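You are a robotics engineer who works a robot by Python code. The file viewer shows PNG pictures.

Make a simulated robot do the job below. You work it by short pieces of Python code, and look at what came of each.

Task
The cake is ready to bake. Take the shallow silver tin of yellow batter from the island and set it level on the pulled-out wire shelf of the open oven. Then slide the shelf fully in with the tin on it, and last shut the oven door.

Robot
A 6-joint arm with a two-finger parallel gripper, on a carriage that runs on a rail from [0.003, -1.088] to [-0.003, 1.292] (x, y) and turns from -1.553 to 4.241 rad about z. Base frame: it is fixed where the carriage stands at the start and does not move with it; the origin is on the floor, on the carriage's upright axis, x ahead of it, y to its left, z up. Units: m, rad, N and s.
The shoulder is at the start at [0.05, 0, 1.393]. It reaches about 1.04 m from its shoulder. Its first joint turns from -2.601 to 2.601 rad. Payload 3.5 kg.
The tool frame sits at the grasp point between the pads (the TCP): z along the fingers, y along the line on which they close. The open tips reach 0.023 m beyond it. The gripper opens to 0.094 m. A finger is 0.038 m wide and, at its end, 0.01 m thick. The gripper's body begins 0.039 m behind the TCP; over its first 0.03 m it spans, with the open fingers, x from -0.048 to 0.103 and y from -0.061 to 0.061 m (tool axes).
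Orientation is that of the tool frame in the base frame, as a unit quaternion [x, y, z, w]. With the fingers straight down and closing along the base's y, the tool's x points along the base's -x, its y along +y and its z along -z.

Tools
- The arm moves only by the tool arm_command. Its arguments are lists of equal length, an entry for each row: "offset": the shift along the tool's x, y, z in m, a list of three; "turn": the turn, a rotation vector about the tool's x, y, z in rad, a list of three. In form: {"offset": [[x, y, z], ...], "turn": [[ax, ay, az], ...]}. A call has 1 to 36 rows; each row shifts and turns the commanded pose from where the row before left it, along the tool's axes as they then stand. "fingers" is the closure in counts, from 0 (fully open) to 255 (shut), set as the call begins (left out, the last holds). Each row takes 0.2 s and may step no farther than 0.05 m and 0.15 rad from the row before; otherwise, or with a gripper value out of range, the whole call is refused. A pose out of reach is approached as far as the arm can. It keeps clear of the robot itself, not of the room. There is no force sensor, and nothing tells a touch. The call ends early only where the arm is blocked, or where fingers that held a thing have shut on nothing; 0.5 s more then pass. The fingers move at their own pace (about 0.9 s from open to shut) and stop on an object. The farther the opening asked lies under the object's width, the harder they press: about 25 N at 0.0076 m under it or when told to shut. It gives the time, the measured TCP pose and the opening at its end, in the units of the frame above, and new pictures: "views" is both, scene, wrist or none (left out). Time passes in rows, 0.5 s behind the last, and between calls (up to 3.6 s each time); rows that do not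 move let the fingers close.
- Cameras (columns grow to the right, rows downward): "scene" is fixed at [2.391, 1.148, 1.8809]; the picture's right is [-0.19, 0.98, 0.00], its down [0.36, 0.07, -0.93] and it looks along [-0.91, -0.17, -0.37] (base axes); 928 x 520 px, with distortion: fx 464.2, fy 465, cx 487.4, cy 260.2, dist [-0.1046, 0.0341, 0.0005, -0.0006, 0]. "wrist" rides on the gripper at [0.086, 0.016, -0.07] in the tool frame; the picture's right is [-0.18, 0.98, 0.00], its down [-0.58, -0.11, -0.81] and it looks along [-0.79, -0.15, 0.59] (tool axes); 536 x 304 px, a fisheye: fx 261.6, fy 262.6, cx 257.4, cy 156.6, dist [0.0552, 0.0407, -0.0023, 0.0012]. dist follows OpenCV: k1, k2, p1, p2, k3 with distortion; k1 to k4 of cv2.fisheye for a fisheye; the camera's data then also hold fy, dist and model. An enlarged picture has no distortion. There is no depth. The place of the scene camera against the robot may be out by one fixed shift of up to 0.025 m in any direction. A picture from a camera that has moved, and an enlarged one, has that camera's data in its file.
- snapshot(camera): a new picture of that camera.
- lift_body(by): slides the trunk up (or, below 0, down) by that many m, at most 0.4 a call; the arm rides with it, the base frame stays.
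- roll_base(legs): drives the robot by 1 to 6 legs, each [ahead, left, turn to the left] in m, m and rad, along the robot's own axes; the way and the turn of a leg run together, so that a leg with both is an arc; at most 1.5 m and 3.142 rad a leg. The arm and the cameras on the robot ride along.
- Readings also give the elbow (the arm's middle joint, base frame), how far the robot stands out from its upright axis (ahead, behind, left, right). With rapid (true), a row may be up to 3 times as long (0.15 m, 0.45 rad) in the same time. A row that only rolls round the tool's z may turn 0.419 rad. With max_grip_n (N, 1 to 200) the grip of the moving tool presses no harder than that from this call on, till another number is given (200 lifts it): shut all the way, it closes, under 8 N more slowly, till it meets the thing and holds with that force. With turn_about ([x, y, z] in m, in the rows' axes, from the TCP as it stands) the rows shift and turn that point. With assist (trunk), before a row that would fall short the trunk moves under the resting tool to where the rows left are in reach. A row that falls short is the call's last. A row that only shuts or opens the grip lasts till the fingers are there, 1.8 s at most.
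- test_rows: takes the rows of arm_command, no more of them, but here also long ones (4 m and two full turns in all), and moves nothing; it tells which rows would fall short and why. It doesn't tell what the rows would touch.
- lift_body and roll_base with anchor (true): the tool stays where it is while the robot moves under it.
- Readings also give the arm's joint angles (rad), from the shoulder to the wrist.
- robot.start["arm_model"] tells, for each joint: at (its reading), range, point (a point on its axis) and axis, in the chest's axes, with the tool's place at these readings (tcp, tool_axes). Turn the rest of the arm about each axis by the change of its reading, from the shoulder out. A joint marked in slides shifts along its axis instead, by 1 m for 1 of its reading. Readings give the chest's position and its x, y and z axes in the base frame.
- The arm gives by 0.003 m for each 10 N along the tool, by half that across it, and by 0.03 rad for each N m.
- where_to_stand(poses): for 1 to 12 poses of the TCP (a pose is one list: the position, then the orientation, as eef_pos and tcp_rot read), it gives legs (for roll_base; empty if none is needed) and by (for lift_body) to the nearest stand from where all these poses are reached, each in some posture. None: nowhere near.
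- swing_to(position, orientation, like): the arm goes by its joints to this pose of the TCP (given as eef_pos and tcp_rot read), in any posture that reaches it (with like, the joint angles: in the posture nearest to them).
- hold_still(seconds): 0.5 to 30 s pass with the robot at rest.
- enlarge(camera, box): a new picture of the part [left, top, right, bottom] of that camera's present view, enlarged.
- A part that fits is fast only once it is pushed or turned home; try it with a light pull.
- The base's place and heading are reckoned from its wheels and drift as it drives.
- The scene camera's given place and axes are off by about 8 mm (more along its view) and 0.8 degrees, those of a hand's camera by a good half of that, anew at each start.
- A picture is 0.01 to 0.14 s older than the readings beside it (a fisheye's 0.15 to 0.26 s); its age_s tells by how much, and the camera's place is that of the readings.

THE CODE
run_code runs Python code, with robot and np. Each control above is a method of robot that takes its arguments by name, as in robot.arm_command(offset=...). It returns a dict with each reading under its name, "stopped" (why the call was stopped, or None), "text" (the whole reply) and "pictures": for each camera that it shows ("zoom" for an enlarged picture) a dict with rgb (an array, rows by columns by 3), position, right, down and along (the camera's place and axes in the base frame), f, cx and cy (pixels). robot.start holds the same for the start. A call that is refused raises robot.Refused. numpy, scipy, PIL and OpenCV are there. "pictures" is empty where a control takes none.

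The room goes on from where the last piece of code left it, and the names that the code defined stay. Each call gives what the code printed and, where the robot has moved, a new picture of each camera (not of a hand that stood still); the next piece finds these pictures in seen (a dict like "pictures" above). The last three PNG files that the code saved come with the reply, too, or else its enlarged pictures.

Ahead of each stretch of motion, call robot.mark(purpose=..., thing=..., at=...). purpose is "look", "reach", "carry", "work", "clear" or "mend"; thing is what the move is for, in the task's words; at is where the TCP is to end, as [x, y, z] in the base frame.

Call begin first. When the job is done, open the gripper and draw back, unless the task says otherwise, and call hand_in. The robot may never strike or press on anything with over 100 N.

Request:
begin()

```text
The code runs in /workdir/runs/start0.
time_s: 0.0
eef_pos: [0.5408, 0.0395, 1.2209]
tcp_rot: [0.0, 1.0, 0.0, 0.0]
finger_gap: 0.0939
joint angles: [-0.08, 0.0, 0.061, 0.031, 0.0, -1.571, 0.08]
elbow: [0.4424, 0.032, 1.3928]
trunk travel left (down, up): [-0.918, 0.052]
robot x, y, heading: [-0.002, 0.0006, -0.0]
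stands out: [0.589, 0.287, 1.502, 1.299]
chest position: [0.0002, -0.0011, 1.3934]
chest axes: [[1.0, 0.0, 0.0], [0.0, 1.0, 0.0], [0.0, 0.0, 1.0]]
at 0 s; pictures: scene, wrist
```

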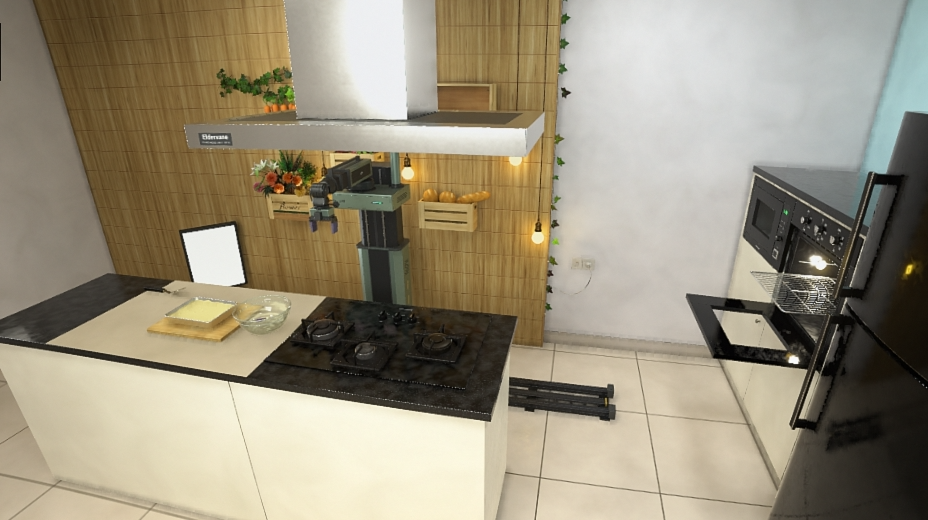

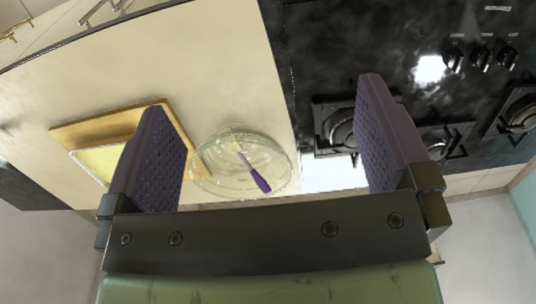

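```python
import json
s=robot.start
for k,v in s.items():
    if k!='pictures': print(k, v)
for c,p in s['pictures'].items():
    print(c,{k:v for k,v in p.items() if k!='rgb'})
from PIL import Image
z1=robot.enlarge(camera='scene',box=[135,270,305,365])
z2=robot.enlarge(camera='scene',box=[670,160,900,380])
for z in (z1,z2):
    print({k:(v if k!='rgb' else v.shape) for k,v in z['pictures']['zoom'].items()})
```

```text
stopped None
text time_s: 0.0
eef_pos: [0.5408, 0.0395, 1.2209]
tcp_rot: [0.0, 1.0, 0.0, 0.0]
finger_gap: 0.0939
joint angles: [-0.08, 0.0, 0.061, 0.031, 0.0, -1.571, 0.08]
elbow: [0.4424, 0.032, 1.3928]
trunk travel left (down, up): [-0.918, 0.052]
robot x, y, heading: [-0.002, 0.0006, -0.0]
stands out: [0.589, 0.287, 1.502, 1.299]
chest position: [0.0002, -0.0011, 1.3934]
chest axes: [[1.0, 0.0, 0.0], [0.0, 1.0, 0.0], [0.0, 0.0, 1.0]]
time_s 0.0
eef_pos [0.5408, 0.0395, 1.2209]
tcp_rot [0.0, 1.0, 0.0, 0.0]
finger_gap 0.0939
joint angles [-0.08, 0.0, 0.061, 0.031, 0.0, -1.571, 0.08]
elbow [0.4424, 0.032, 1.3928]
trunk travel left (down, up) [-0.918, 0.052]
robot x, y, heading [-0.002, 0.0006, -0.0]
stands out [0.589, 0.287, 1.502, 1.299]
chest position [0.0002, -0.0011, 1.3934]
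chest axes [[1.0, 0.0, 0.0], [0.0, 1.0, 0.0], [0.0, 0.0, 1.0]]
arm_model {'at': [-0.08046, 0.0, 0.06074, 0.03229, 0.0, -1.5708, 0.08046], 'range': [[-2.56563, 2.56563], [0.0, 0.0], [0.0, 0.24435], [0.0, 0.24435], [-2.86234, 2.86234], [-2.00713, 2.00713], [-3.00197, 3.00197]], 'point': [[0.05, 0.0, -0.11], [0.05, 0.0, 0.0], [0.3897, 0.0274, 0.0], [0.4417, 0.0316, 0.0], [0.4417, 0.0316, 0.0], [0.5414, 0.0397, 0.0], [0.5414, 0.0397, -0.065]], 'axis': [[0.0, 0.0, -1.0], [0.0, 0.0, 0.0], [0.9968, 0.0804, 0.0], [0.9968, 0.0804, 0.0], [0.9968, 0.0804, 0.0], [0.0804, -0.9968, 0.0], [0.0, 0.0, -1.0]], 'slides': [False, False, True, True, False, False, False], 'tcp': [0.5414, 0.0397, -0.172], 'tool_axes': [[-1.0, 0.0, 0.0], [0.0, 1.0, 0.0], [0.0, 0.0, -1.0]]}
scene {'position': array([2.391 , 1.148 , 1.8809]), 'right': array([-0.1861,  0.9825,  0.    ]), 'down': array([ 0.3628,  0.0687, -0.9293]), 'along': array([-0.9131, -0.173 , -0.3693]), 'f': 464.2, 'cx': 487.4, 'cy': 260.2, 'fy': 465.0, 'dist': array([-0.1046,  0.0341,  0.0005, -0.0006,  0.    ]), 'model': 'radial', 'age_s': 0.092}
wrist {'position': array([0.4555, 0.0558, 1.2917]), 'right': array([1.842e-01, 9.829e-01, 2.000e-04]), 'down': array([ 0.5819, -0.1092,  0.8059]), 'along': array([ 0.7921, -0.1482, -0.5921]), 'f': 261.6, 'cx': 257.4, 'cy': 156.6, 'fy': 262.6, 'dist': array([ 0.0552,  0.0407, -0.0023,  0.0012]), 'model': 'fisheye', 'age_s': 0.224}
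{'position': array([2.391 , 1.148 , 1.8809]), 'right': array([-0.1861,  0.9825,  0.    ]), 'down': array([ 0.3628,  0.0687, -0.9293]), 'along': array([-0.9131, -0.173 , -0.3693]), 'f': 2295.8, 'cx': 1843.7, 'cy': -39.0, 'age_s': 0.092, 'rgb': (518, 928, 3)}
{'position': array([2.391 , 1.148 , 1.8809]), 'right': array([-0.1861,  0.9825,  0.    ]), 'down': array([ 0.3628,  0.0687, -0.9293]), 'along': array([-0.9131, -0.173 , -0.3693]), 'f': 1018.2, 'cx': -227.2, 'cy': 236.5, 'age_s': 0.092, 'rgb': (518, 928, 3)}
at 0 s; pictures: 002_zoom.png, 003_zoom.png
```

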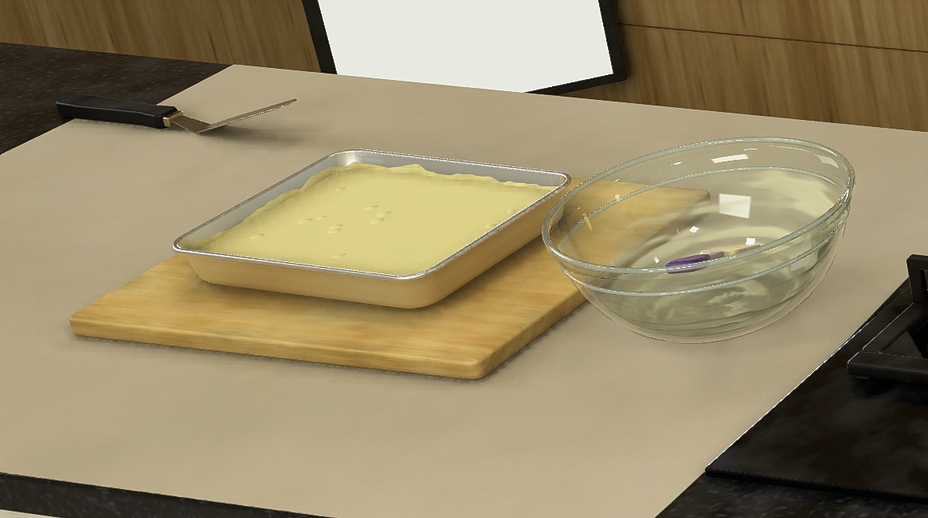

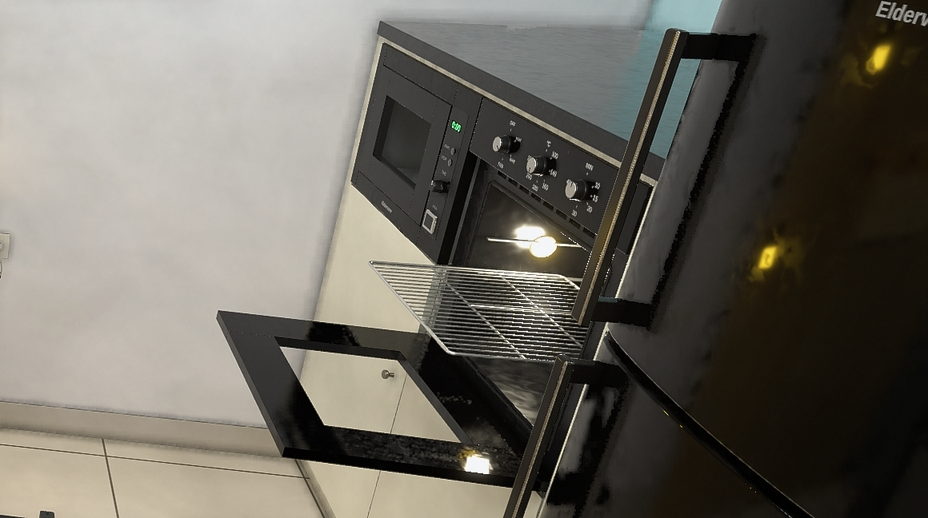

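```python
import cv2
from scipy.spatial.transform import Rotation as Rot
def ray(p,u,v):
    f=p['f']; fy=p.get('fy',f)
    K=np.array([[f,0,p['cx']],[0,fy,p['cy']],[0,0,1.]])
    pt=np.array([[[u,v]]],float)
    if p.get('model')=='fisheye':
        x,y=cv2.fisheye.undistortPoints(pt,K,np.array(p['dist']))[0,0]
    elif p.get('model')=='radial':
        x,y=cv2.undistortPointsIter(pt,K,np.array(p['dist']),None,None,(3,100,1e-9))[0,0]
    else:
        x,y=(u-p['cx'])/f,(v-p['cy'])/fy
    d=x*np.array(p['right'])+y*np.array(p['down'])+np.array(p['along'])
    return np.array(p['position'],float),d/np.linalg.norm(d)
def proj(p,P):
    P=np.atleast_2d(np.array(P,float))-np.array(p['position'])
    c=np.stack([P@np.array(p['right']),P@np.array(p['down']),P@np.array(p['along'])],1)
    f=p['f']; fy=p.get('fy',f)
    K=np.array([[f,0,p['cx']],[0,fy,p['cy']],[0,0,1.]])
    if p.get('model')=='fisheye':
        r=np.hypot(c[:,0],c[:,1]); th=np.arctan2(r,c[:,2]); k=p['dist']
        td=th*(1+k[0]*th**2+k[1]*th**4+k[2]*th**6+k[3]*th**8)
        return np.stack([f*td*c[:,0]/r+p['cx'],fy*td*c[:,1]/r+p['cy']],1)
    d=np.array(p['dist']) if p.get('model')=='radial' else np.zeros(5)
    return cv2.projectPoints(c,np.zeros(3),np.zeros(3),K,d)[0][:,0]
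def onz(p,u,v,z):
    o,d=ray(p,u,v); return o+d*(z-o[2])/d[2]
def onax(p,u,v,ax,val):
    o,d=ray(p,u,v); return o+d*(val-o[ax])/d[ax]
def tri(*obs):
    A=np.zeros((3,3));b=np.zeros(3);rs=[]
    for p,u,v in obs:
        o,d=ray(p,u,v);M=np.eye(3)-np.outer(d,d);A+=M;b+=M@o;rs.append((o,M))
    P=np.linalg.solve(A,b)
    return P,[float(np.linalg.norm(M@(P-o))) for o,M in rs]
def zoom(cam,box):
    return robot.enlarge(camera=cam,box=box)['pictures']['zoom']
np.set_printoptions(precision=4,suppress=True)
S0=s['pictures']['scene'];W0=s['pictures']['wrist']
Z1=z1['pictures']['zoom'];Z2=z2['pictures']['zoom']
Z3=zoom('wrist',[20,70,320,240])
Z4=zoom('scene',[280,130,440,260])
Z5=zoom('scene',[730,240,860,330])
for z in (Z3,Z4,Z5): print({k:(v if k!='rgb' else v.shape) for k,v in z.items()})
```

```text
{'position': array([0.4555, 0.0558, 1.2917]), 'right': array([0.1842, 0.9829, 0.0002]), 'down': array([ 0.5819, -0.1092,  0.8059]), 'along': array([ 0.7921, -0.1482, -0.5921]), 'f': 372.6, 'cx': 442.4, 'cy': 270.9, 'age_s': 0.224, 'rgb': (536, 536, 3)}
{'position': array([2.391 , 1.148 , 1.8809]), 'right': array([-0.1861,  0.9825,  0.    ]), 'down': array([ 0.3628,  0.0687, -0.9293]), 'along': array([-0.9131, -0.173 , -0.3693]), 'f': 1801.6, 'cx': 969.6, 'cy': 519.0, 'age_s': 0.092, 'rgb': (518, 928, 3)}
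{'position': array([2.391 , 1.148 , 1.8809]), 'right': array([-0.1861,  0.9825,  0.    ]), 'down': array([ 0.3628,  0.0687, -0.9293]), 'along': array([-0.9131, -0.173 , -0.3693]), 'f': 2518.5, 'cx': -1289.9, 'cy': 117.1, 'age_s': 0.092, 'rgb': (518, 928, 3)}
at 0 s; pictures: 004_zoom.png, 005_zoom.png, 006_zoom.png
```

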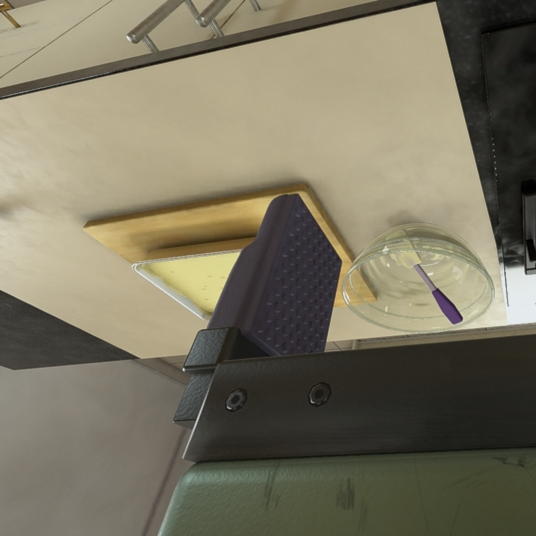

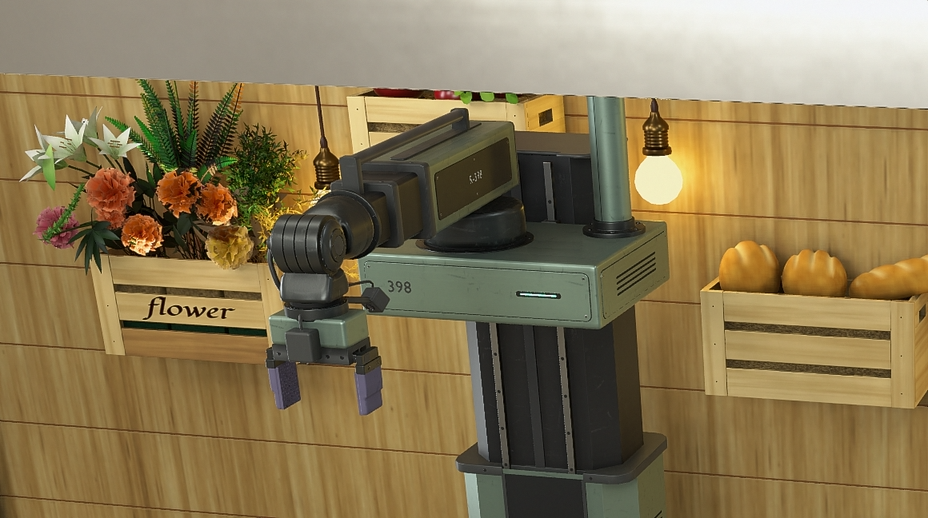

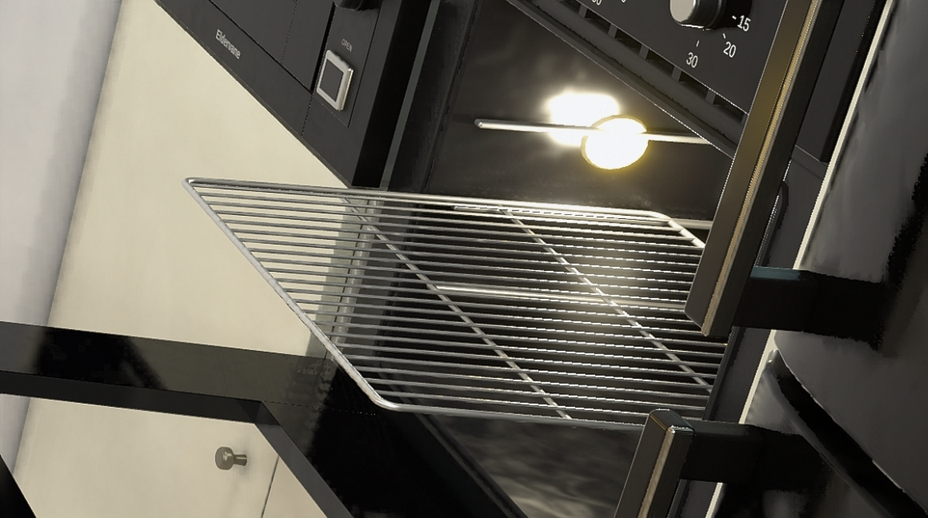

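```python
print('matcorner near',tri((Z3,437,2),(S0,325,296)))
print('board',tri((Z3,303,189),(Z1,710,191)))
print('tin',tri((Z3,134,265),(Z1,345,151)))
print('mat far',tri((Z3,137,359),(S0,47,343)))
print('tcp proj',proj(Z4,[[0.5408,0.0395-0.052,1.2209-0.023],[0.5408,0.0395+0.052,1.2209-0.023],[0.5414,0.0397,1.3934]]))
Z6=zoom('wrist',[35,90,175,200])
Z7=zoom('scene',[140,285,260,345])
Z8=zoom('scene',[180,90,560,170])
```

```text
matcorner near (array([0.5819, 0.0198, 0.9055]), [0.009576020742137252, 0.009576020742137332])
board (array([ 0.7565, -0.1987,  0.9126]), [0.010529534468460616, 0.010529534468460432])
tin (array([ 0.8229, -0.5097,  0.9511]), [0.013324156750004848, 0.013324156750004871])
mat far (array([ 1.2279, -0.9195,  0.9002]), [0.007772377543006236, 0.00777237754300638])
tcp proj [[300.338  421.2288]
 [381.3228 426.4598]
 [318.52   261.8347]]
at 0 s; pictures: 007_zoom.png, 008_zoom.png, 009_zoom.png
```

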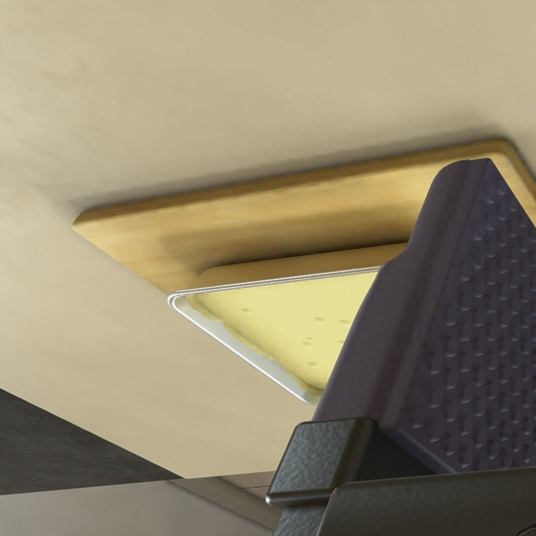

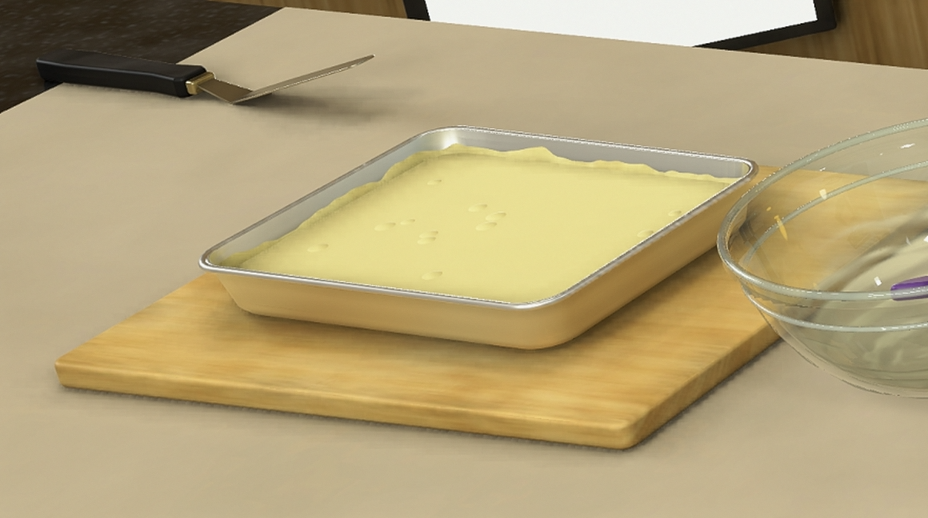

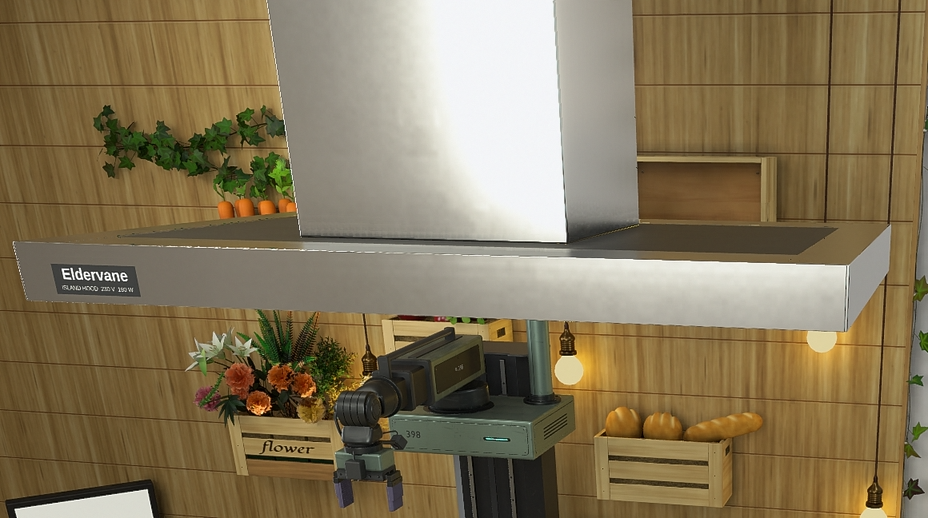

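```python
Z9=zoom('scene',[490,330,830,520])
Z10=zoom('scene',[675,280,835,380])
Z11=zoom('scene',[290,180,360,240])
```

```text
at 0 s; pictures: 010_zoom.png, 011_zoom.png, 012_zoom.png
```

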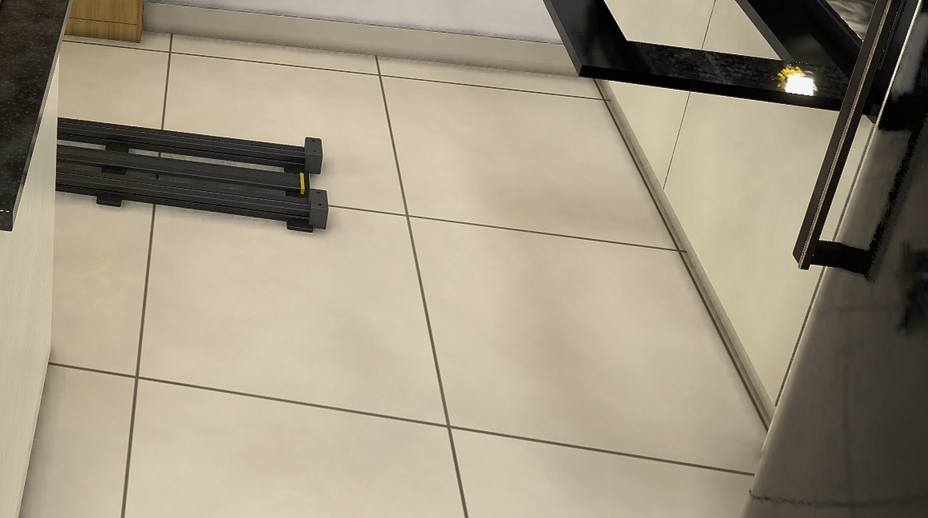

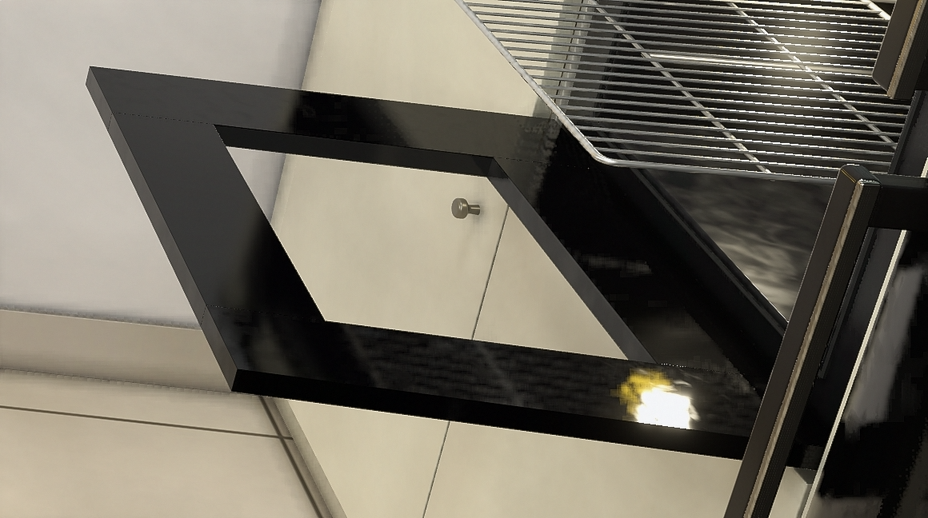

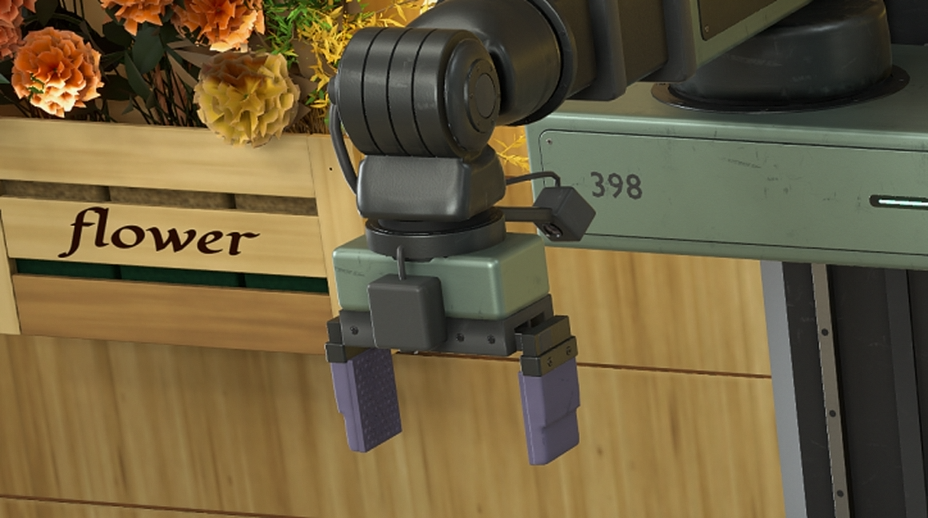

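```python
from scipy.optimize import least_squares
def corr(p,x):
    q=dict(p); R=Rot.from_rotvec(x[:3]).as_matrix()
    for k in('right','down','along'): q[k]=R@np.array(p[k])
    q['position']=np.array(p['position'])+x[3:6]
    return q
tiles=[((170,54),(0,0)),((380,74),(0,1)),((408,215),(1,1)),((137,377),(2,0)),((448,427),(2,1))]
for (u,v),_ in tiles: print(onz(Z9,u,v,0))
tcp0=np.array([0.5408,0.0395,1.2209])
rob=[(Z11,(365,452),tcp0+[0.019,-0.047,-0.023]),(Z11,(401,432),tcp0+[-0.019,-0.047,-0.023]),(Z11,(529,464),tcp0+[0.019,0.047,-0.023]),(Z11,(579,444),tcp0+[-0.019,0.057,-0.023])]
verts=[(Z8,(268,0),(301,236)),(Z8,(554,0),(567,242)),(Z8,(632,0),(638,224)),(Z8,(835,0),(826,222)),(Z8,(899,0),(876,475)),(S0,(41,0),(113,270))]
def res(x):
    r=[]
    c,sn=np.cos(x[9]),np.sin(x[9])
    for (u,v),(i,j) in tiles:
        P=[x[6]+x[8]*(c*i-sn*j),x[7]+x[8]*(sn*i+c*j),0]
        r+=list((proj(corr(Z9,x),P)[0]-[u,v])/1.0)
    for p,uv,P in rob: r+=list((proj(corr(p,x),P)[0]-uv)/4.)
    for p,a,b in verts:
        q=corr(p,x);n=np.cross(ray(q,*a)[1],ray(q,*b)[1]);r.append(n[2]/np.linalg.norm(n)/0.005)
    r+=list(x[:3]/0.008)+list(x[3:6]/0.012)
    return np.array(r)
o=least_squares(res,[0,0,0,0,0,0,-0.7,1.0,0.7,0]);print(o.x,o.fun)
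XS=o.x[:6]
C=lambda p:corr(p,XS)
print('plinth',onz(C(Z9),608,100,0),onz(C(Z9),680,251,0),onz(C(Z9),765,430,0))
print('matcorner near',tri((Z3,437,2),(C(S0),325,296)))
print('board',tri((Z3,303,189),(C(Z1),710,191)))
print('tin',tri((Z6,168,299),(C(Z7),440,128)))
print('mat far',tri((Z3,137,359),(C(S0),47,343)))
for z in (0.95,0.96):
    print([onz(C(Z7),u,v,z) for u,v in [(437,124),(772,162),(532,309),(188,266)]])
print('board',[onz(C(Z1),u,v,0.918) for u,v in [(68,318),(482,362),(715,191)]])
print('bowl',[onz(C(Z1),u,v,1.0) for u,v in [(543,230),(855,175),(760,138),(650,272)]])
print('island',[onz(C(S0),u,v,0.9) for u,v in [(517,317),(491,414),(108,273)]])
```

```text
[-0.5637  1.0901 -0.    ]
[-0.5713  1.688   0.    ]
[0.0324 1.687  0.    ]
[0.6307 1.0881 0.    ]
[0.6379 1.682  0.    ]
[ 0.0111  0.0006 -0.0015  0.0008  0.0007 -0.0086 -0.5598  1.1143  0.5979
 -0.0026] [-0.6287 -1.4358 -0.2348  2.1264 -0.3038  1.4147 -0.6964 -0.9145  1.4739
 -0.75    0.2427  0.1329  0.4415 -0.1746 -0.5165  0.1236 -0.1509  0.0397
 -0.2414 -0.4626  0.2487  1.495  -1.1041  4.5228  1.3867  0.0702 -0.1917
  0.0695  0.061  -0.7148]
plinth [-0.5651  2.3237  0.    ] [0.0371 2.3124 0.    ] [0.5288 2.3026 0.    ]
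matcorner near (array([0.5835, 0.0261, 0.8867]), [0.0009499088442279974, 0.0009499088442282411])
board (array([ 0.7583, -0.1933,  0.8985]), [0.002052868299379036, 0.002052868299379044])
tin (array([ 0.8224, -0.504 ,  0.9392]), [0.002246526372553935, 0.0022465263725539694])
mat far (array([ 1.2262, -0.9095,  0.8862]), [0.008949102068563232, 0.00894910206856378])
[array([ 0.8392, -0.4866,  0.95  ]), array([ 0.8424, -0.2464,  0.95  ]), array([ 1.0298, -0.2542,  0.95  ]), array([ 1.0267, -0.4836,  0.95  ])]
[array([ 0.856 , -0.4688,  0.96  ]), array([ 0.8592, -0.2313,  0.96  ]), array([ 1.0446, -0.239 ,  0.96  ]), array([ 1.0415, -0.4659,  0.96  ])]
board [array([ 1.0897, -0.5197,  0.918 ]), array([ 1.0812, -0.1546,  0.918 ]), array([ 0.7919, -0.1588,  0.918 ])]
bowl [array([ 1.0152, -0.1355,  1.    ]), array([0.8807, 0.0471, 1.    ]), array([ 0.8352, -0.0703,  1.    ]), array([ 1.057 , -0.0113,  1.    ])]
island [array([0.6206, 0.9575, 0.9   ]), array([1.2585, 0.9582, 0.9   ]), array([ 0.6168, -1.2827,  0.9   ])]
at 0 s; pictures: none, as the robot has not moved
```

```python
for yf in (2.24,2.27,2.30):
    print('yf',yf)
    print(' top far corner',onax(C(Z2),380,22,1,yf))
    print(' oven top far',onax(C(Z2),484,97,1,yf),' oven panel bottom far',onax(C(Z2),470,152,1,yf))
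    print(' oven top near',onax(C(Z2),655,187,1,yf))
    a=onax(C(Z10),560,118,1,yf);b=onax(C(Z10),812,447,1,yf)
    print(' hinge far',a,'near',b)
    z=a[2]
    print(' door',onz(C(Z10),91,67,z),onz(C(Z10),238,370,z))
    print(' cab seam',onax(C(Z9),665,188,1,yf),onax(C(Z9),776,405,1,yf))
for z in (0.95,1.0,1.05):
    print('shelf',z,[onz(C(Z5),u,v,z) for u,v in [(184,179),(382,406),(660,213),(345,197),(568,417),(505,211)]])
print('hood',[onax(C(Z8),u,v,0,1.2) for u,v in [(27,300),(846,331),(848,265)]])
zz=onax(C(Z8),846,331,0,1.2)[2];print(onz(C(Z8),888,274,zz))
```

```text
yf 2.24
 top far corner [-0.594  2.24   1.415]
 oven top far [0.0465 2.24   1.3661]  oven panel bottom far [0.0513 2.24   1.2466]
 oven top near [0.6412 2.24   1.3653]
 hinge far [0.0966 2.24   0.8323] near [0.6226 2.24   0.798 ]
 door [0.0699 1.7927 0.8323] [0.6547 1.7886 0.8323]
 cab seam [0.0492 2.24   0.1765] [0.6355 2.24   0.1687]
yf 2.27
 top far corner [-0.6761  2.27    1.4024]
 oven top far [-0.0179  2.27    1.3521]  oven panel bottom far [-0.013   2.27    1.2294]
 oven top near [0.5931 2.27   1.3514]
 hinge far [0.0335 2.27   0.8037] near [0.574  2.27   0.7685]
 door [0.0061 1.8104 0.8037] [0.607  1.8062 0.8037]
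 cab seam [-0.0152  2.27    0.1298] [0.5873 2.27   0.1219]
yf 2.3
 top far corner [-0.7582  2.3     1.3899]
 oven top far [-0.0824  2.3     1.3382]  oven panel bottom far [-0.0774  2.3     1.2122]
 oven top near [0.5449 2.3    1.3375]
 hinge far [-0.0296  2.3     0.7751] near [0.5253 2.3    0.739 ]
 door [-0.0577  1.8281  0.7751] [0.5592 1.8238 0.7751]
 cab seam [-0.0796  2.3     0.0832] [0.539  2.3    0.0751]
shelf 0.95 [array([-0.0213,  2.1246,  0.95  ]), array([0.4398, 2.1181, 0.95  ]), array([-0.0274,  2.5324,  0.95  ]), array([-0.0065,  2.2587,  0.95  ]), array([0.4296, 2.2536, 0.95  ]), array([-0.0021,  2.3921,  0.95  ])]
shelf 1.0 [array([0.1095, 2.0717, 1.    ]), array([0.5456, 2.0656, 1.    ]), array([0.1037, 2.4574, 1.    ]), array([0.1235, 2.1985, 1.    ]), array([0.536 , 2.1937, 1.    ]), array([0.1277, 2.3247, 1.    ])]
shelf 1.05 [array([0.2403, 2.0188, 1.05  ]), array([0.6514, 2.013 , 1.05  ]), array([0.2349, 2.3824, 1.05  ]), array([0.2536, 2.1383, 1.05  ]), array([0.6424, 2.1338, 1.05  ]), array([0.2575, 2.2573, 1.05  ])]
hood [array([1.2   , 0.0001, 1.6789]), array([1.2   , 1.0271, 1.6821]), array([1.2   , 1.0263, 1.7516])]
[0.6298 1.0313 1.6821]
at 0 s; pictures: none, as the robot has not moved
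```

```python
AM=s['arm_model']
def fk(q):
    R=np.eye(3);t=np.zeros(3)
    for i in range(7):
        d=q[i]-AM['at'][i];a=np.array(AM['axis'][i]);p=np.array(AM['point'][i])
        if np.linalg.norm(a)==0: continue
        if AM['slides'][i]: Ri=np.eye(3);ti=a*d
        else: Ri=Rot.from_rotvec(a/np.linalg.norm(a)*d).as_matrix();ti=p-Ri@p
        t=t+R@ti;R=R@Ri
    return R@np.array(AM['tcp'])+t,R@np.array(AM['tool_axes']).T
def tool(az,th,up=1):
    az,th=np.radians(az),np.radians(th)
    h=np.array([np.cos(az),np.sin(az),0]);k=np.array([0,0,1.])
    z=h*np.cos(th)-k*np.sin(th);y=up*(h*np.sin(th)+k*np.cos(th))
    return Rot.from_matrix(np.stack([np.cross(y,z),y,z],1))
def ik(P,R,base=(0,0,0),q0=None):
    Rb=Rot.from_rotvec([0,0,base[2]]);Pl=Rb.inv().apply(np.array(P)-[base[0],base[1],0]);Rl=Rb.inv()*R
    def f(x):
        p,r=fk([x[0],0,x[1]/2,x[1]/2,x[2],x[3],x[4]])
        return np.r_[p+[0,0,x[5]]-Pl,(Rot.from_matrix(r)*Rl.inv()).as_rotvec()*.3]
    return least_squares(f,q0 if q0 is not None else [0,.1,0,-1.5,0,1.3]).x
for up in (1,-1):
    q=ik([0.82,-0.385,0.93],tool(0,36,up));print(up,'pick',q)
    for nm,P,th in [('place',[0.27,2.13,1.01],36),('push0',[0.27,2.06,0.99],25),('push1',[0.27,2.29,0.99],25),('door0',[0.27,1.81,0.76],5),('door1',[0.27,2.25,1.19],5)]:
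        q=ik(P,tool(90,th,up),(0,1.29,1.571),q);print('  ',nm,q)
def rel(P0,R0,P1,R1):
    return R0.inv().apply(np.array(P1)-P0).tolist(),(R0.inv()*R1).as_rotvec().tolist()
P0=np.array(s['eef_pos']);R0=Rot.from_quat(s['tcp_rot'])
o_,t_=rel(P0,R0,[0.75,-0.385,1.0],tool(0,36,1))
print(robot.test_rows(offset=[o_],turn=[t_])['text'])
print(robot.where_to_stand(poses=[[0.27,2.13,1.01]+tool(90,36).as_quat().tolist(),[0.27,2.29,0.99]+tool(90,25).as_quat().tolist()])['text'])
def save(img,name,sc=1,box=None):
    im=Image.fromarray(np.ascontiguousarray(img).astype(np.uint8))
    if box: im=im.crop(box)
    if sc!=1: im=im.resize((int(im.width*sc),int(im.height*sc)),Image.BICUBIC)
    im.save(name)
Z12=zoom('scene',[160,292,246,334])
Z13=zoom('wrist',[60,135,130,195])
```

```text
1 pick [ 0.548   0.3391  0.6221 -0.8086  0.7665  1.0311]
   place [ 0.3936  0.3047  0.4854 -0.7269  0.9561  1.1111]
   push0 [ 0.4467  0.2254  0.747  -0.6138  0.7232  1.0627]
   push1 [ 0.328   0.4388  0.6043 -0.5393  0.8932  1.0627]
   door0 [ 0.7353  0.0026  1.4411 -0.7393  0.0961  0.7749]
   door1 [ 0.3507  0.3865  1.3213 -0.3607  0.234   1.2049]
-1 pick [ 0.548   0.3391  0.6221 -0.8086 -2.3751  1.0311]
   place [ 0.3936  0.3047  0.4854 -0.7269 -2.1855  1.1111]
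   push0 [ 0.4467  0.2254  0.747  -0.6138 -2.4184  1.0627]
   push1 [ 0.328   0.4388  0.6043 -0.5393 -2.2484  1.0627]
   door0 [ 0.7353  0.0026  1.4411 -0.7393 -3.0455  0.7749]
   door1 [ 0.3507  0.3865  1.3213 -0.3607 -2.9076  1.2049]
would fall short: row 1 (row 1: the arm can't take that pose from this posture; short by 0.52 m and 1.763 rad; no clear posture reaches the last pose from here; with assist the robot looks for a place from which the rows are in reach)
legs: None
by: None
at 0 s; pictures: scene, wrist, 015_zoom.png, 016_zoom.png
```

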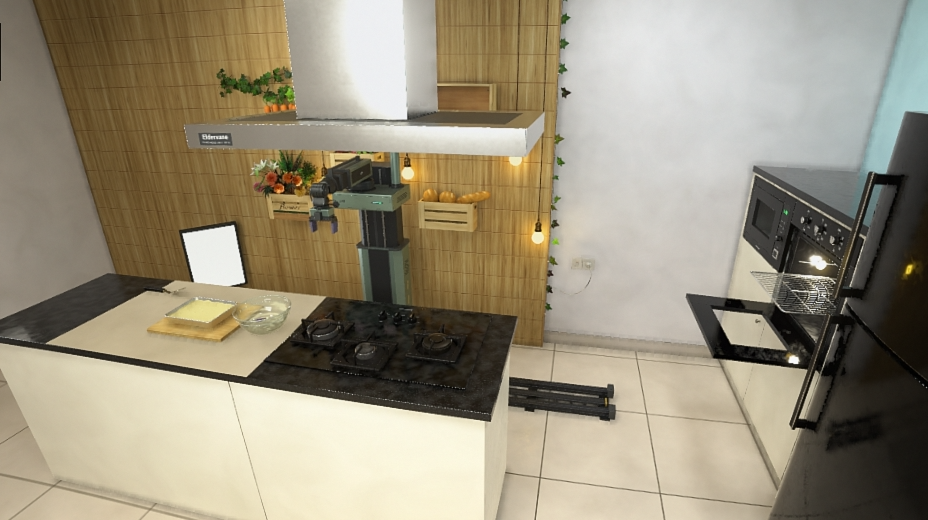

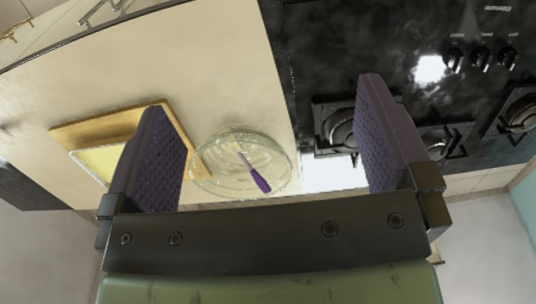

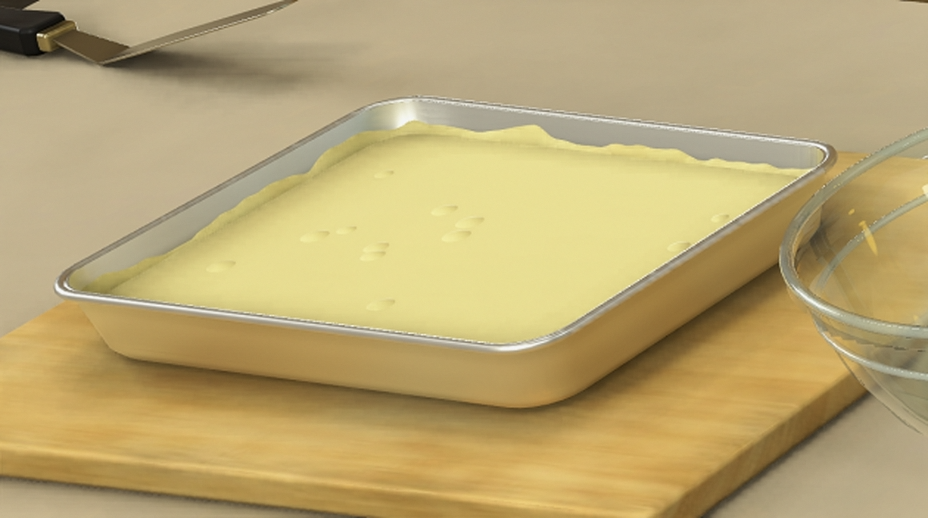

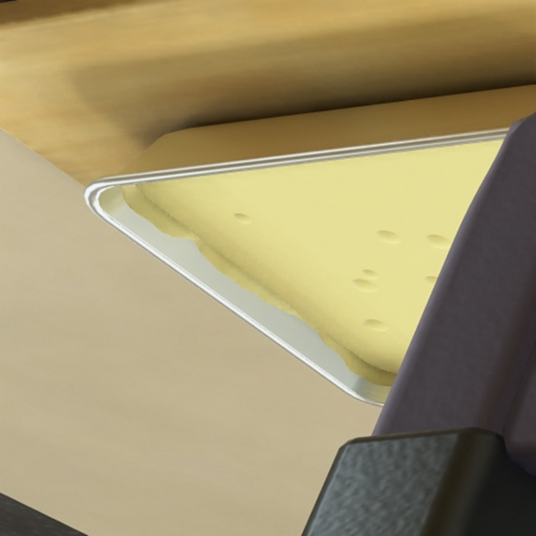

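```python
for dz in (0.02,0.05,0.1,0.2,0.4,-0.04):
    print(dz,robot.test_rows(offset=[[0,0,dz]],turn=[[0,0,0]])['text'])
for P,R in [([0.75,-0.385,1.2209],R0),([0.75,-0.385,1.3934-0.172*np.sin(np.radians(36))],tool(0,36,1)),([0.75,-0.385,1.3934-0.172*np.sin(np.radians(36))],tool(0,36,-1)),([0.75,0,1.3934-0.172*np.sin(np.radians(36))],tool(0,36,1)),([0.75,-0.385,1.0],tool(0,36,-1))]:
    o_,t_=rel(P0,R0,P,R);r=robot.test_rows(offset=[o_],turn=[t_]);print(P,r['text'])
print({k:v for k,v in r.items()})
for P,R in [([0.75,-0.385,1.0],tool(0,36,1)),([0.75,-0.385,1.0],tool(0,36,-1)),([0.27,2.13,1.01],tool(90,36)),([0.27,1.8,1.21],tool(90,36)),([0.27,1.3,1.21],tool(90,36))]:
    print(P,robot.where_to_stand(poses=[P+R.as_quat().tolist()])['text'])
```

```text
0.02 would fall short: row 1 (row 1: the arm can't take that pose from this posture; short by 0.02 m and 0.0 rad; no clear posture reaches the last pose from here; with assist the robot looks for a place from which the rows are in reach)
0.05 would fall short: row 1 (row 1: the arm can't take that pose from this posture; short by 0.049 m and 0.0 rad; the last pose is in reach with the trunk moved by -0.05 m; with assist the robot looks for a place from which the rows are in reach)
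0.1 would fall short: row 1 (row 1: the arm can't take that pose from this posture; short by 0.099 m and 0.0 rad; the last pose is in reach with the trunk moved by -0.1 m; with assist the robot looks for a place from which the rows are in reach)
0.2 would fall short: row 1 (row 1: the arm can't take that pose from this posture; short by 0.199 m and 0.0 rad; the last pose is in reach with the trunk moved by -0.2 m; with assist the robot looks for a place from which the rows are in reach)
0.4 would fall short: row 1 (row 1: the arm can't take that pose from this posture; short by 0.399 m and 0.0 rad; the last pose is in reach with the trunk moved by -0.4 m; with assist the robot looks for a place from which the rows are in reach)
-0.04 would fall short: row 1 (row 1: the arm can't take that pose from this posture; short by 0.041 m and 0.0 rad; no clear posture reaches the last pose from here; with assist the robot looks for a place from which the rows are in reach)
[0.75, -0.385, 1.2209] every row is in reach
[0.75, -0.385, np.float64(1.2923009366056946)] would fall short: row 1 (row 1: the arm can't take that pose from this posture; short by 0.469 m and 1.728 rad; another posture of the arm reaches the last pose; with assist the robot looks for a place from which the rows are in reach)
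[0.75, -0.385, np.float64(1.2923009366056946)] would fall short: row 1 (row 1: the arm can't take that pose from this posture; short by 0.469 m and 1.728 rad; another posture of the arm reaches the last pose; with assist the robot looks for a place from which the rows are in reach)
[0.75, 0, np.float64(1.2923009366056946)] would fall short: row 1 (row 1: the arm can't take that pose from this posture; short by 0.219 m and 1.728 rad; another posture of the arm reaches the last pose; with assist the robot looks for a place from which the rows are in reach)
[0.75, -0.385, 1.0] would fall short: row 1 (row 1: the arm can't take that pose from this posture; short by 0.52 m and 1.763 rad; no clear posture reaches the last pose from here; with assist the robot looks for a place from which the rows are in reach)
{'stopped': None, 'text': "would fall short: row 1 (row 1: the arm can't take that pose from this posture; short by 0.52 m and 1.763 rad; no clear posture reaches the last pose from here; with assist the robot looks for a place from which the rows are in reach)", 'would fall short': "row 1 (row 1: the arm can't take that pose from this posture; short by 0.52 m and 1.763 rad; no clear posture reaches the last pose from here; with assist the robot looks for a place from which the rows are in reach)", 'pictures': {}}
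[0.75, -0.385, 1.0] legs: None
by: None
[0.75, -0.385, 1.0] legs: None
by: None
[0.27, 2.13, 1.01] legs: None
by: None
[0.27, 1.8, 1.21] legs: None
by: None
[0.27, 1.3, 1.21] legs: None
by: None
at 0 s; pictures: scene, wrist
```

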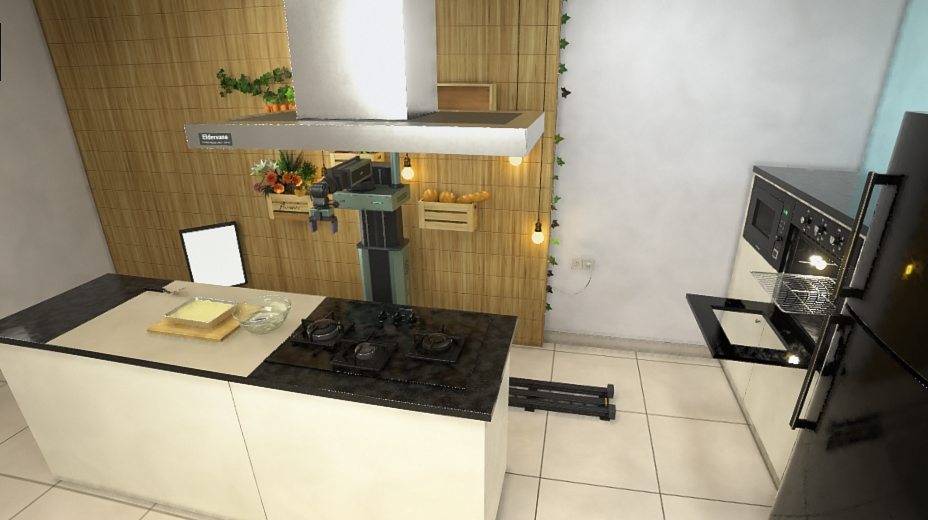

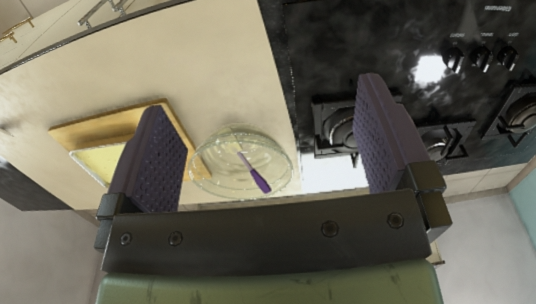

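```python
print(robot.test_rows(offset=[[0,0,0.002]]*15,turn=[[0,0,0]]*15)['text'])
from scipy.spatial.transform import Slerp
LW=0.172
def wrist_of(P,R): return np.array(P)-LW*R.apply([0,0,1])
def ease(n):
    u=np.arange(1,n+1)/n
    a=min(0.5,max(0.2,1.5/n));v=1/(1-a)
    return np.where(u<a,v*u**2/(2*a),np.where(u>1-a,1-v*(1-u)**2/(2*a),v*(u-a/2)))
def wpath(Pa,Ra,Pb,Rb,n):
    Wa,Wb=wrist_of(Pa,Ra),wrist_of(Pb,Rb);sl=Slerp([0,1],Rot.concatenate([Ra,Rb]));out=[]
    for u in np.clip(ease(n),0,1):
        R=sl(u);out.append((Wa+(Wb-Wa)*u+LW*R.apply([0,0,1]),R))
    return out
def rows(Pa,Ra,path):
    O=[];T=[]
    for P,R in path:
        o,t=rel(Pa,Ra,P,R);O.append(o);T.append(t);Pa,Ra=np.array(P),R
    return dict(offset=O,turn=T)
pth=wpath(P0,R0,[0.75,-0.385,1.3929-LW*np.sin(np.radians(36))],tool(0,36),18)
print(robot.test_rows(**rows(P0,R0,pth))['text'])
# batter bubbles
for a,b in [((242,218),(384,175)),((389,237),(444,210)),((375,325),(220,267)),((365,285),(314,237)),((370,273),(346,231))]:
    print(tri((Z13,*a),(C(Z12),*b)))
def rrect(cx,cy,yaw,hx,hy,r,z,n=12,m=60):
    pts=[]
    cs=[(1,1),(-1,1),(-1,-1),(1,-1)]
    for k,(sx,sy) in enumerate(cs):
        a=np.linspace(k*np.pi/2,(k+1)*np.pi/2,n)
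        pts.append(np.stack([sx*(hx-r)+r*np.cos(a),sy*(hy-r)+r*np.sin(a)],1))
    out=[]
    for k in range(4):
        out.append(pts[k]);out.append(np.linspace(pts[k][-1],pts[(k+1)%4][0],m)[1:-1])
    p=np.concatenate(out+[pts[0][:1]]);c,sn=np.cos(yaw),np.sin(yaw)
    return np.stack([cx+c*p[:,0]-sn*p[:,1],cy+sn*p[:,0]+c*p[:,1],np.full(len(p),z)],1)
def pdist(poly,pts):
    a=poly[:-1];d=poly[1:]-a;out=[]
    for q in np.array(pts,float):
        t=np.clip(((q-a)*d).sum(1)/np.maximum((d*d).sum(1),1e-12),0,1);e=q-(a+t[:,None]*d);n=np.hypot(*e.T);i=n.argmin()
        out.append(n[i]*np.sign(d[i,0]*e[i,1]-d[i,1]*e[i,0]))
    return np.array(out)
rimS=[(450,101),(600,118),(780,139),(833,153),(780,197),(680,262),(590,320),(510,347),(400,335),(250,317),(100,299),(59,288),(120,244),(220,186),(330,123),(400,98)]
rimW=[(88,197),(110,182),(200,170),(350,152),(490,134),(150,255),(250,325),(340,389),(370,402)]
botS=[(150,364),(300,383),(450,402),(520,408),(600,378),(700,316),(770,270)]
botW=[(200,127),(350,108),(500,89)]
def f(x):
    cx,cy,yaw,hx,hy,r,z,a,zb=x
    A=rrect(cx,cy,yaw,hx,hy,r,z);B=rrect(cx,cy,yaw,hx-a,hy-a,max(r-a*.5,.005),zb)
    return np.r_[pdist(proj(C(Z12),A),rimS),pdist(proj(Z13,A),rimW),pdist(proj(C(Z12),B),botS),pdist(proj(Z13,B),botW)]
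o=least_squares(f,[0.92,-0.385,0,0.096,0.12,0.02,0.94,0.012,0.903]);print(o.x,o.fun);TIN=o.x
def overlay(p,curves,name,sc=1,box=None):
    im=cv2.resize(np.ascontiguousarray(p['rgb']).astype(np.uint8),None,fx=sc,fy=sc,interpolation=cv2.INTER_CUBIC)
    for i,c in enumerate(curves):
        c=np.atleast_2d(np.array(c,float));ok=(c-p['position'])@np.array(p['along'])>0.01
        uv=(proj(p,c)+.5)*sc-.5;col=[(255,0,0),(0,200,255),(0,255,0),(255,0,255)][i%4]
        for q,k in zip(uv,ok):
            if k and np.abs(q).max()<1e4: cv2.circle(im,(int(round(q[0])),int(round(q[1]))),1,col,-1)
    save(im,name,box=[int(b*sc) for b in box] if box else None)
cx,cy,yaw,hx,hy,r,z,a,zb=TIN
cur=[rrect(cx,cy,yaw,hx,hy,r,z),rrect(cx,cy,yaw,hx-a,hy-a,max(r-a*.5,.005),zb)]
overlay(C(Z12),cur,'a.png');overlay(Z13,cur,'b.png')
```

```text
would fall short: row 2, 4, 6, 8, 10, 12, 14 (row 2: the arm can't take that pose from this posture; short by 0.004 m and 0.0 rad; no clear posture reaches the last pose from here; with assist the robot looks for a place from which the rows are in reach)
every row is in reach
(array([ 0.864 , -0.4749,  0.9248]), [0.0027714398988770315, 0.002771439898877064])
(array([ 0.8882, -0.4227,  0.925 ]), [0.002491749139210885, 0.0024917491392105946])
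(array([ 0.9514, -0.4778,  0.9247]), [0.003071145118036911, 0.003071145118036894])
(array([ 0.9204, -0.4594,  0.9246]), [0.0026779743357180953, 0.0026779743357178377])
(array([ 0.9124, -0.4508,  0.9244]), [0.0026997799751778168, 0.0026997799751778606])
[ 0.9154 -0.391  -0.0129  0.0937  0.1253  0.0191  0.9377  0.0146  0.8987] [  1.2948   1.2931   0.695   -1.613    1.0735   1.9887   2.3911  -0.5458
  -0.4358   0.2104   0.8565  -5.0004 -11.0584  -8.1511  -5.6551  -0.8323
   0.7455  -1.2783  -0.0904  -0.0962   1.0898   6.7519   6.073    6.278
   3.6228   1.6369   1.5801   1.5234  -1.3469  -3.1562   0.0432   0.1111
  -0.4217  -0.1353   0.1511]
at 0 s; pictures: scene, wrist, a.png, b.png
```

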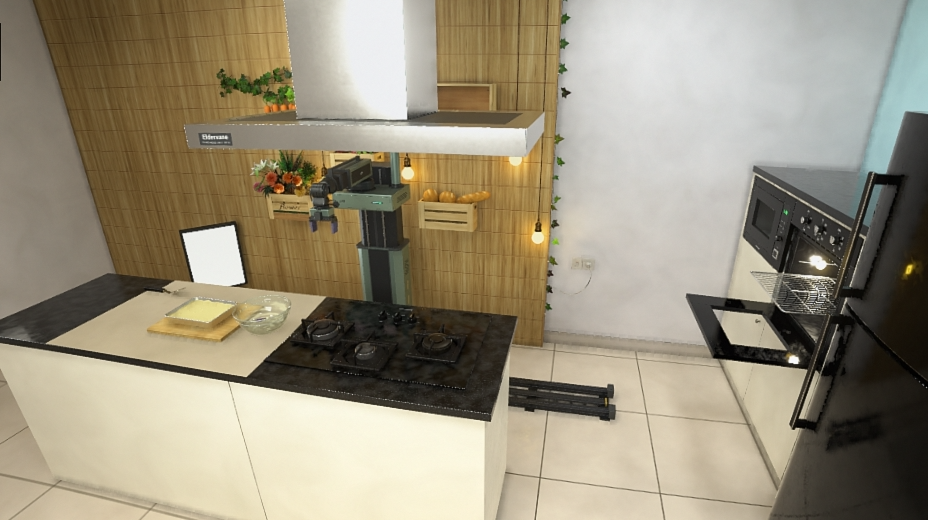

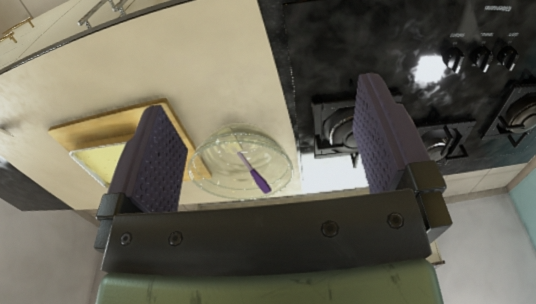

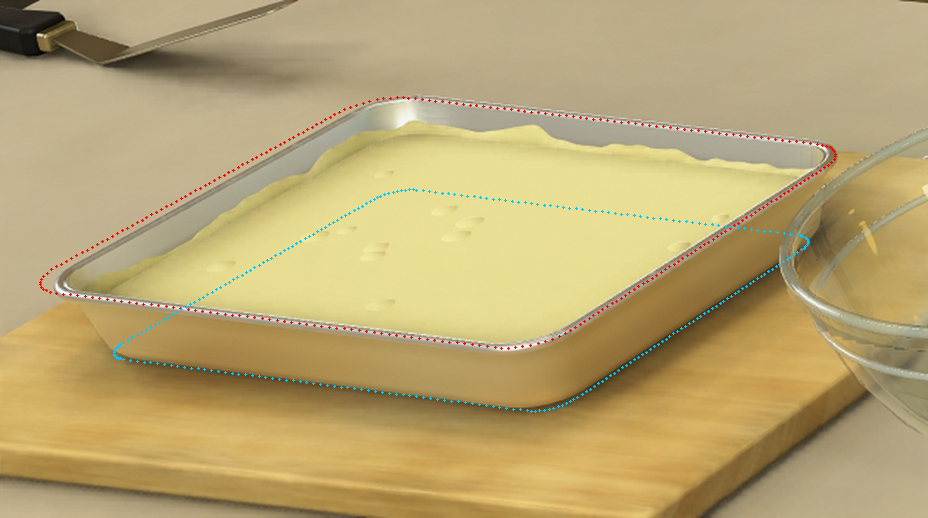

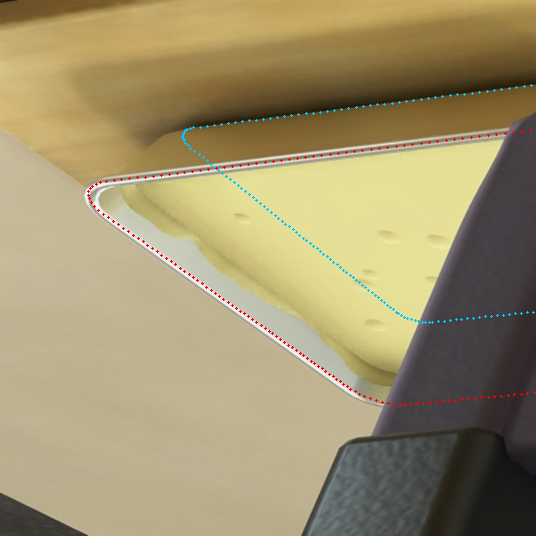

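```python
LOG=[]
def upd(r,show=True):
    global Pm,Rm,last
    last=r;Pm=np.array(r['eef_pos']);Rm=Rot.from_quat(r['tcp_rot']);LOG.append({k:v for k,v in r.items() if k!='pictures'})
    if show:
        print(r['text']);z=Rm.apply([0,0,1]);x=Rm.apply([1,0,0])
        print('az %.2f pitch %.2f roll %.2f'%(np.degrees(np.arctan2(z[1],z[0])),np.degrees(-np.arcsin(z[2])),np.degrees(np.arcsin(x[2]))),'wrist',wrist_of(Pm,Rm))
    return r
cnt=lambda w:int(round(255*(1-w/0.094)))
robot.mark(purpose='reach',thing='shallow silver tin of yellow batter',at=[0.775,-0.388,0.96])
pth=wpath(P0,R0,[0.775,-0.388,1.3929-LW*np.sin(np.radians(30))],tool(0,30),17)
# the last rows begin the way down
pth=[(P-np.array([0,0,d]),R) for (P,R),d in zip(pth,[0]*15+[0.002,0.010])]
rw=rows(P0,R0,pth);print(np.linalg.norm(rw['offset'],axis=1).max(),np.linalg.norm(rw['turn'],axis=1).max())
r=upd(robot.arm_command(**rw,fingers=cnt(0.027)))
print('asked',pth[-1][0])
```

```text
0.04211512440549234 0.13407916043654253
time_s: 3.8
eef_pos: [0.7748, -0.3821, 1.3056]
tcp_rot: [0.607, 0.619, 0.353, 0.351]
finger_gap: 0.0265
joint angles: [0.588, 0.0, 0.159, 0.134, 0.768, -0.778, 0.628]
elbow: [0.5424, -0.326, 1.3937]
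out of reach, approached as far as the arm can: row 17 (row 17: the arm can't take that pose from this posture; short by 0.01 m and 0.017 rad)
joints allow a turn about the tool's z of: [2.269, -3.491]
trunk travel left (down, up): [-0.918, 0.052]
robot x, y, heading: [-0.002, 0.0006, -0.0]
stands out: [0.807, 0.287, 1.502, 1.299]
chest position: [-0.0005, 0.0, 1.3928]
chest axes: [[1.0, 0.0, 0.0], [0.0, 1.0, 0.0], [0.0, 0.0, 1.0]]
az 0.72 pitch 30.27 roll -0.34 wrist [ 0.6263 -0.384   1.3923]
asked [ 0.775  -0.388   1.2969]
at 4 s; pictures: scene, wrist
```

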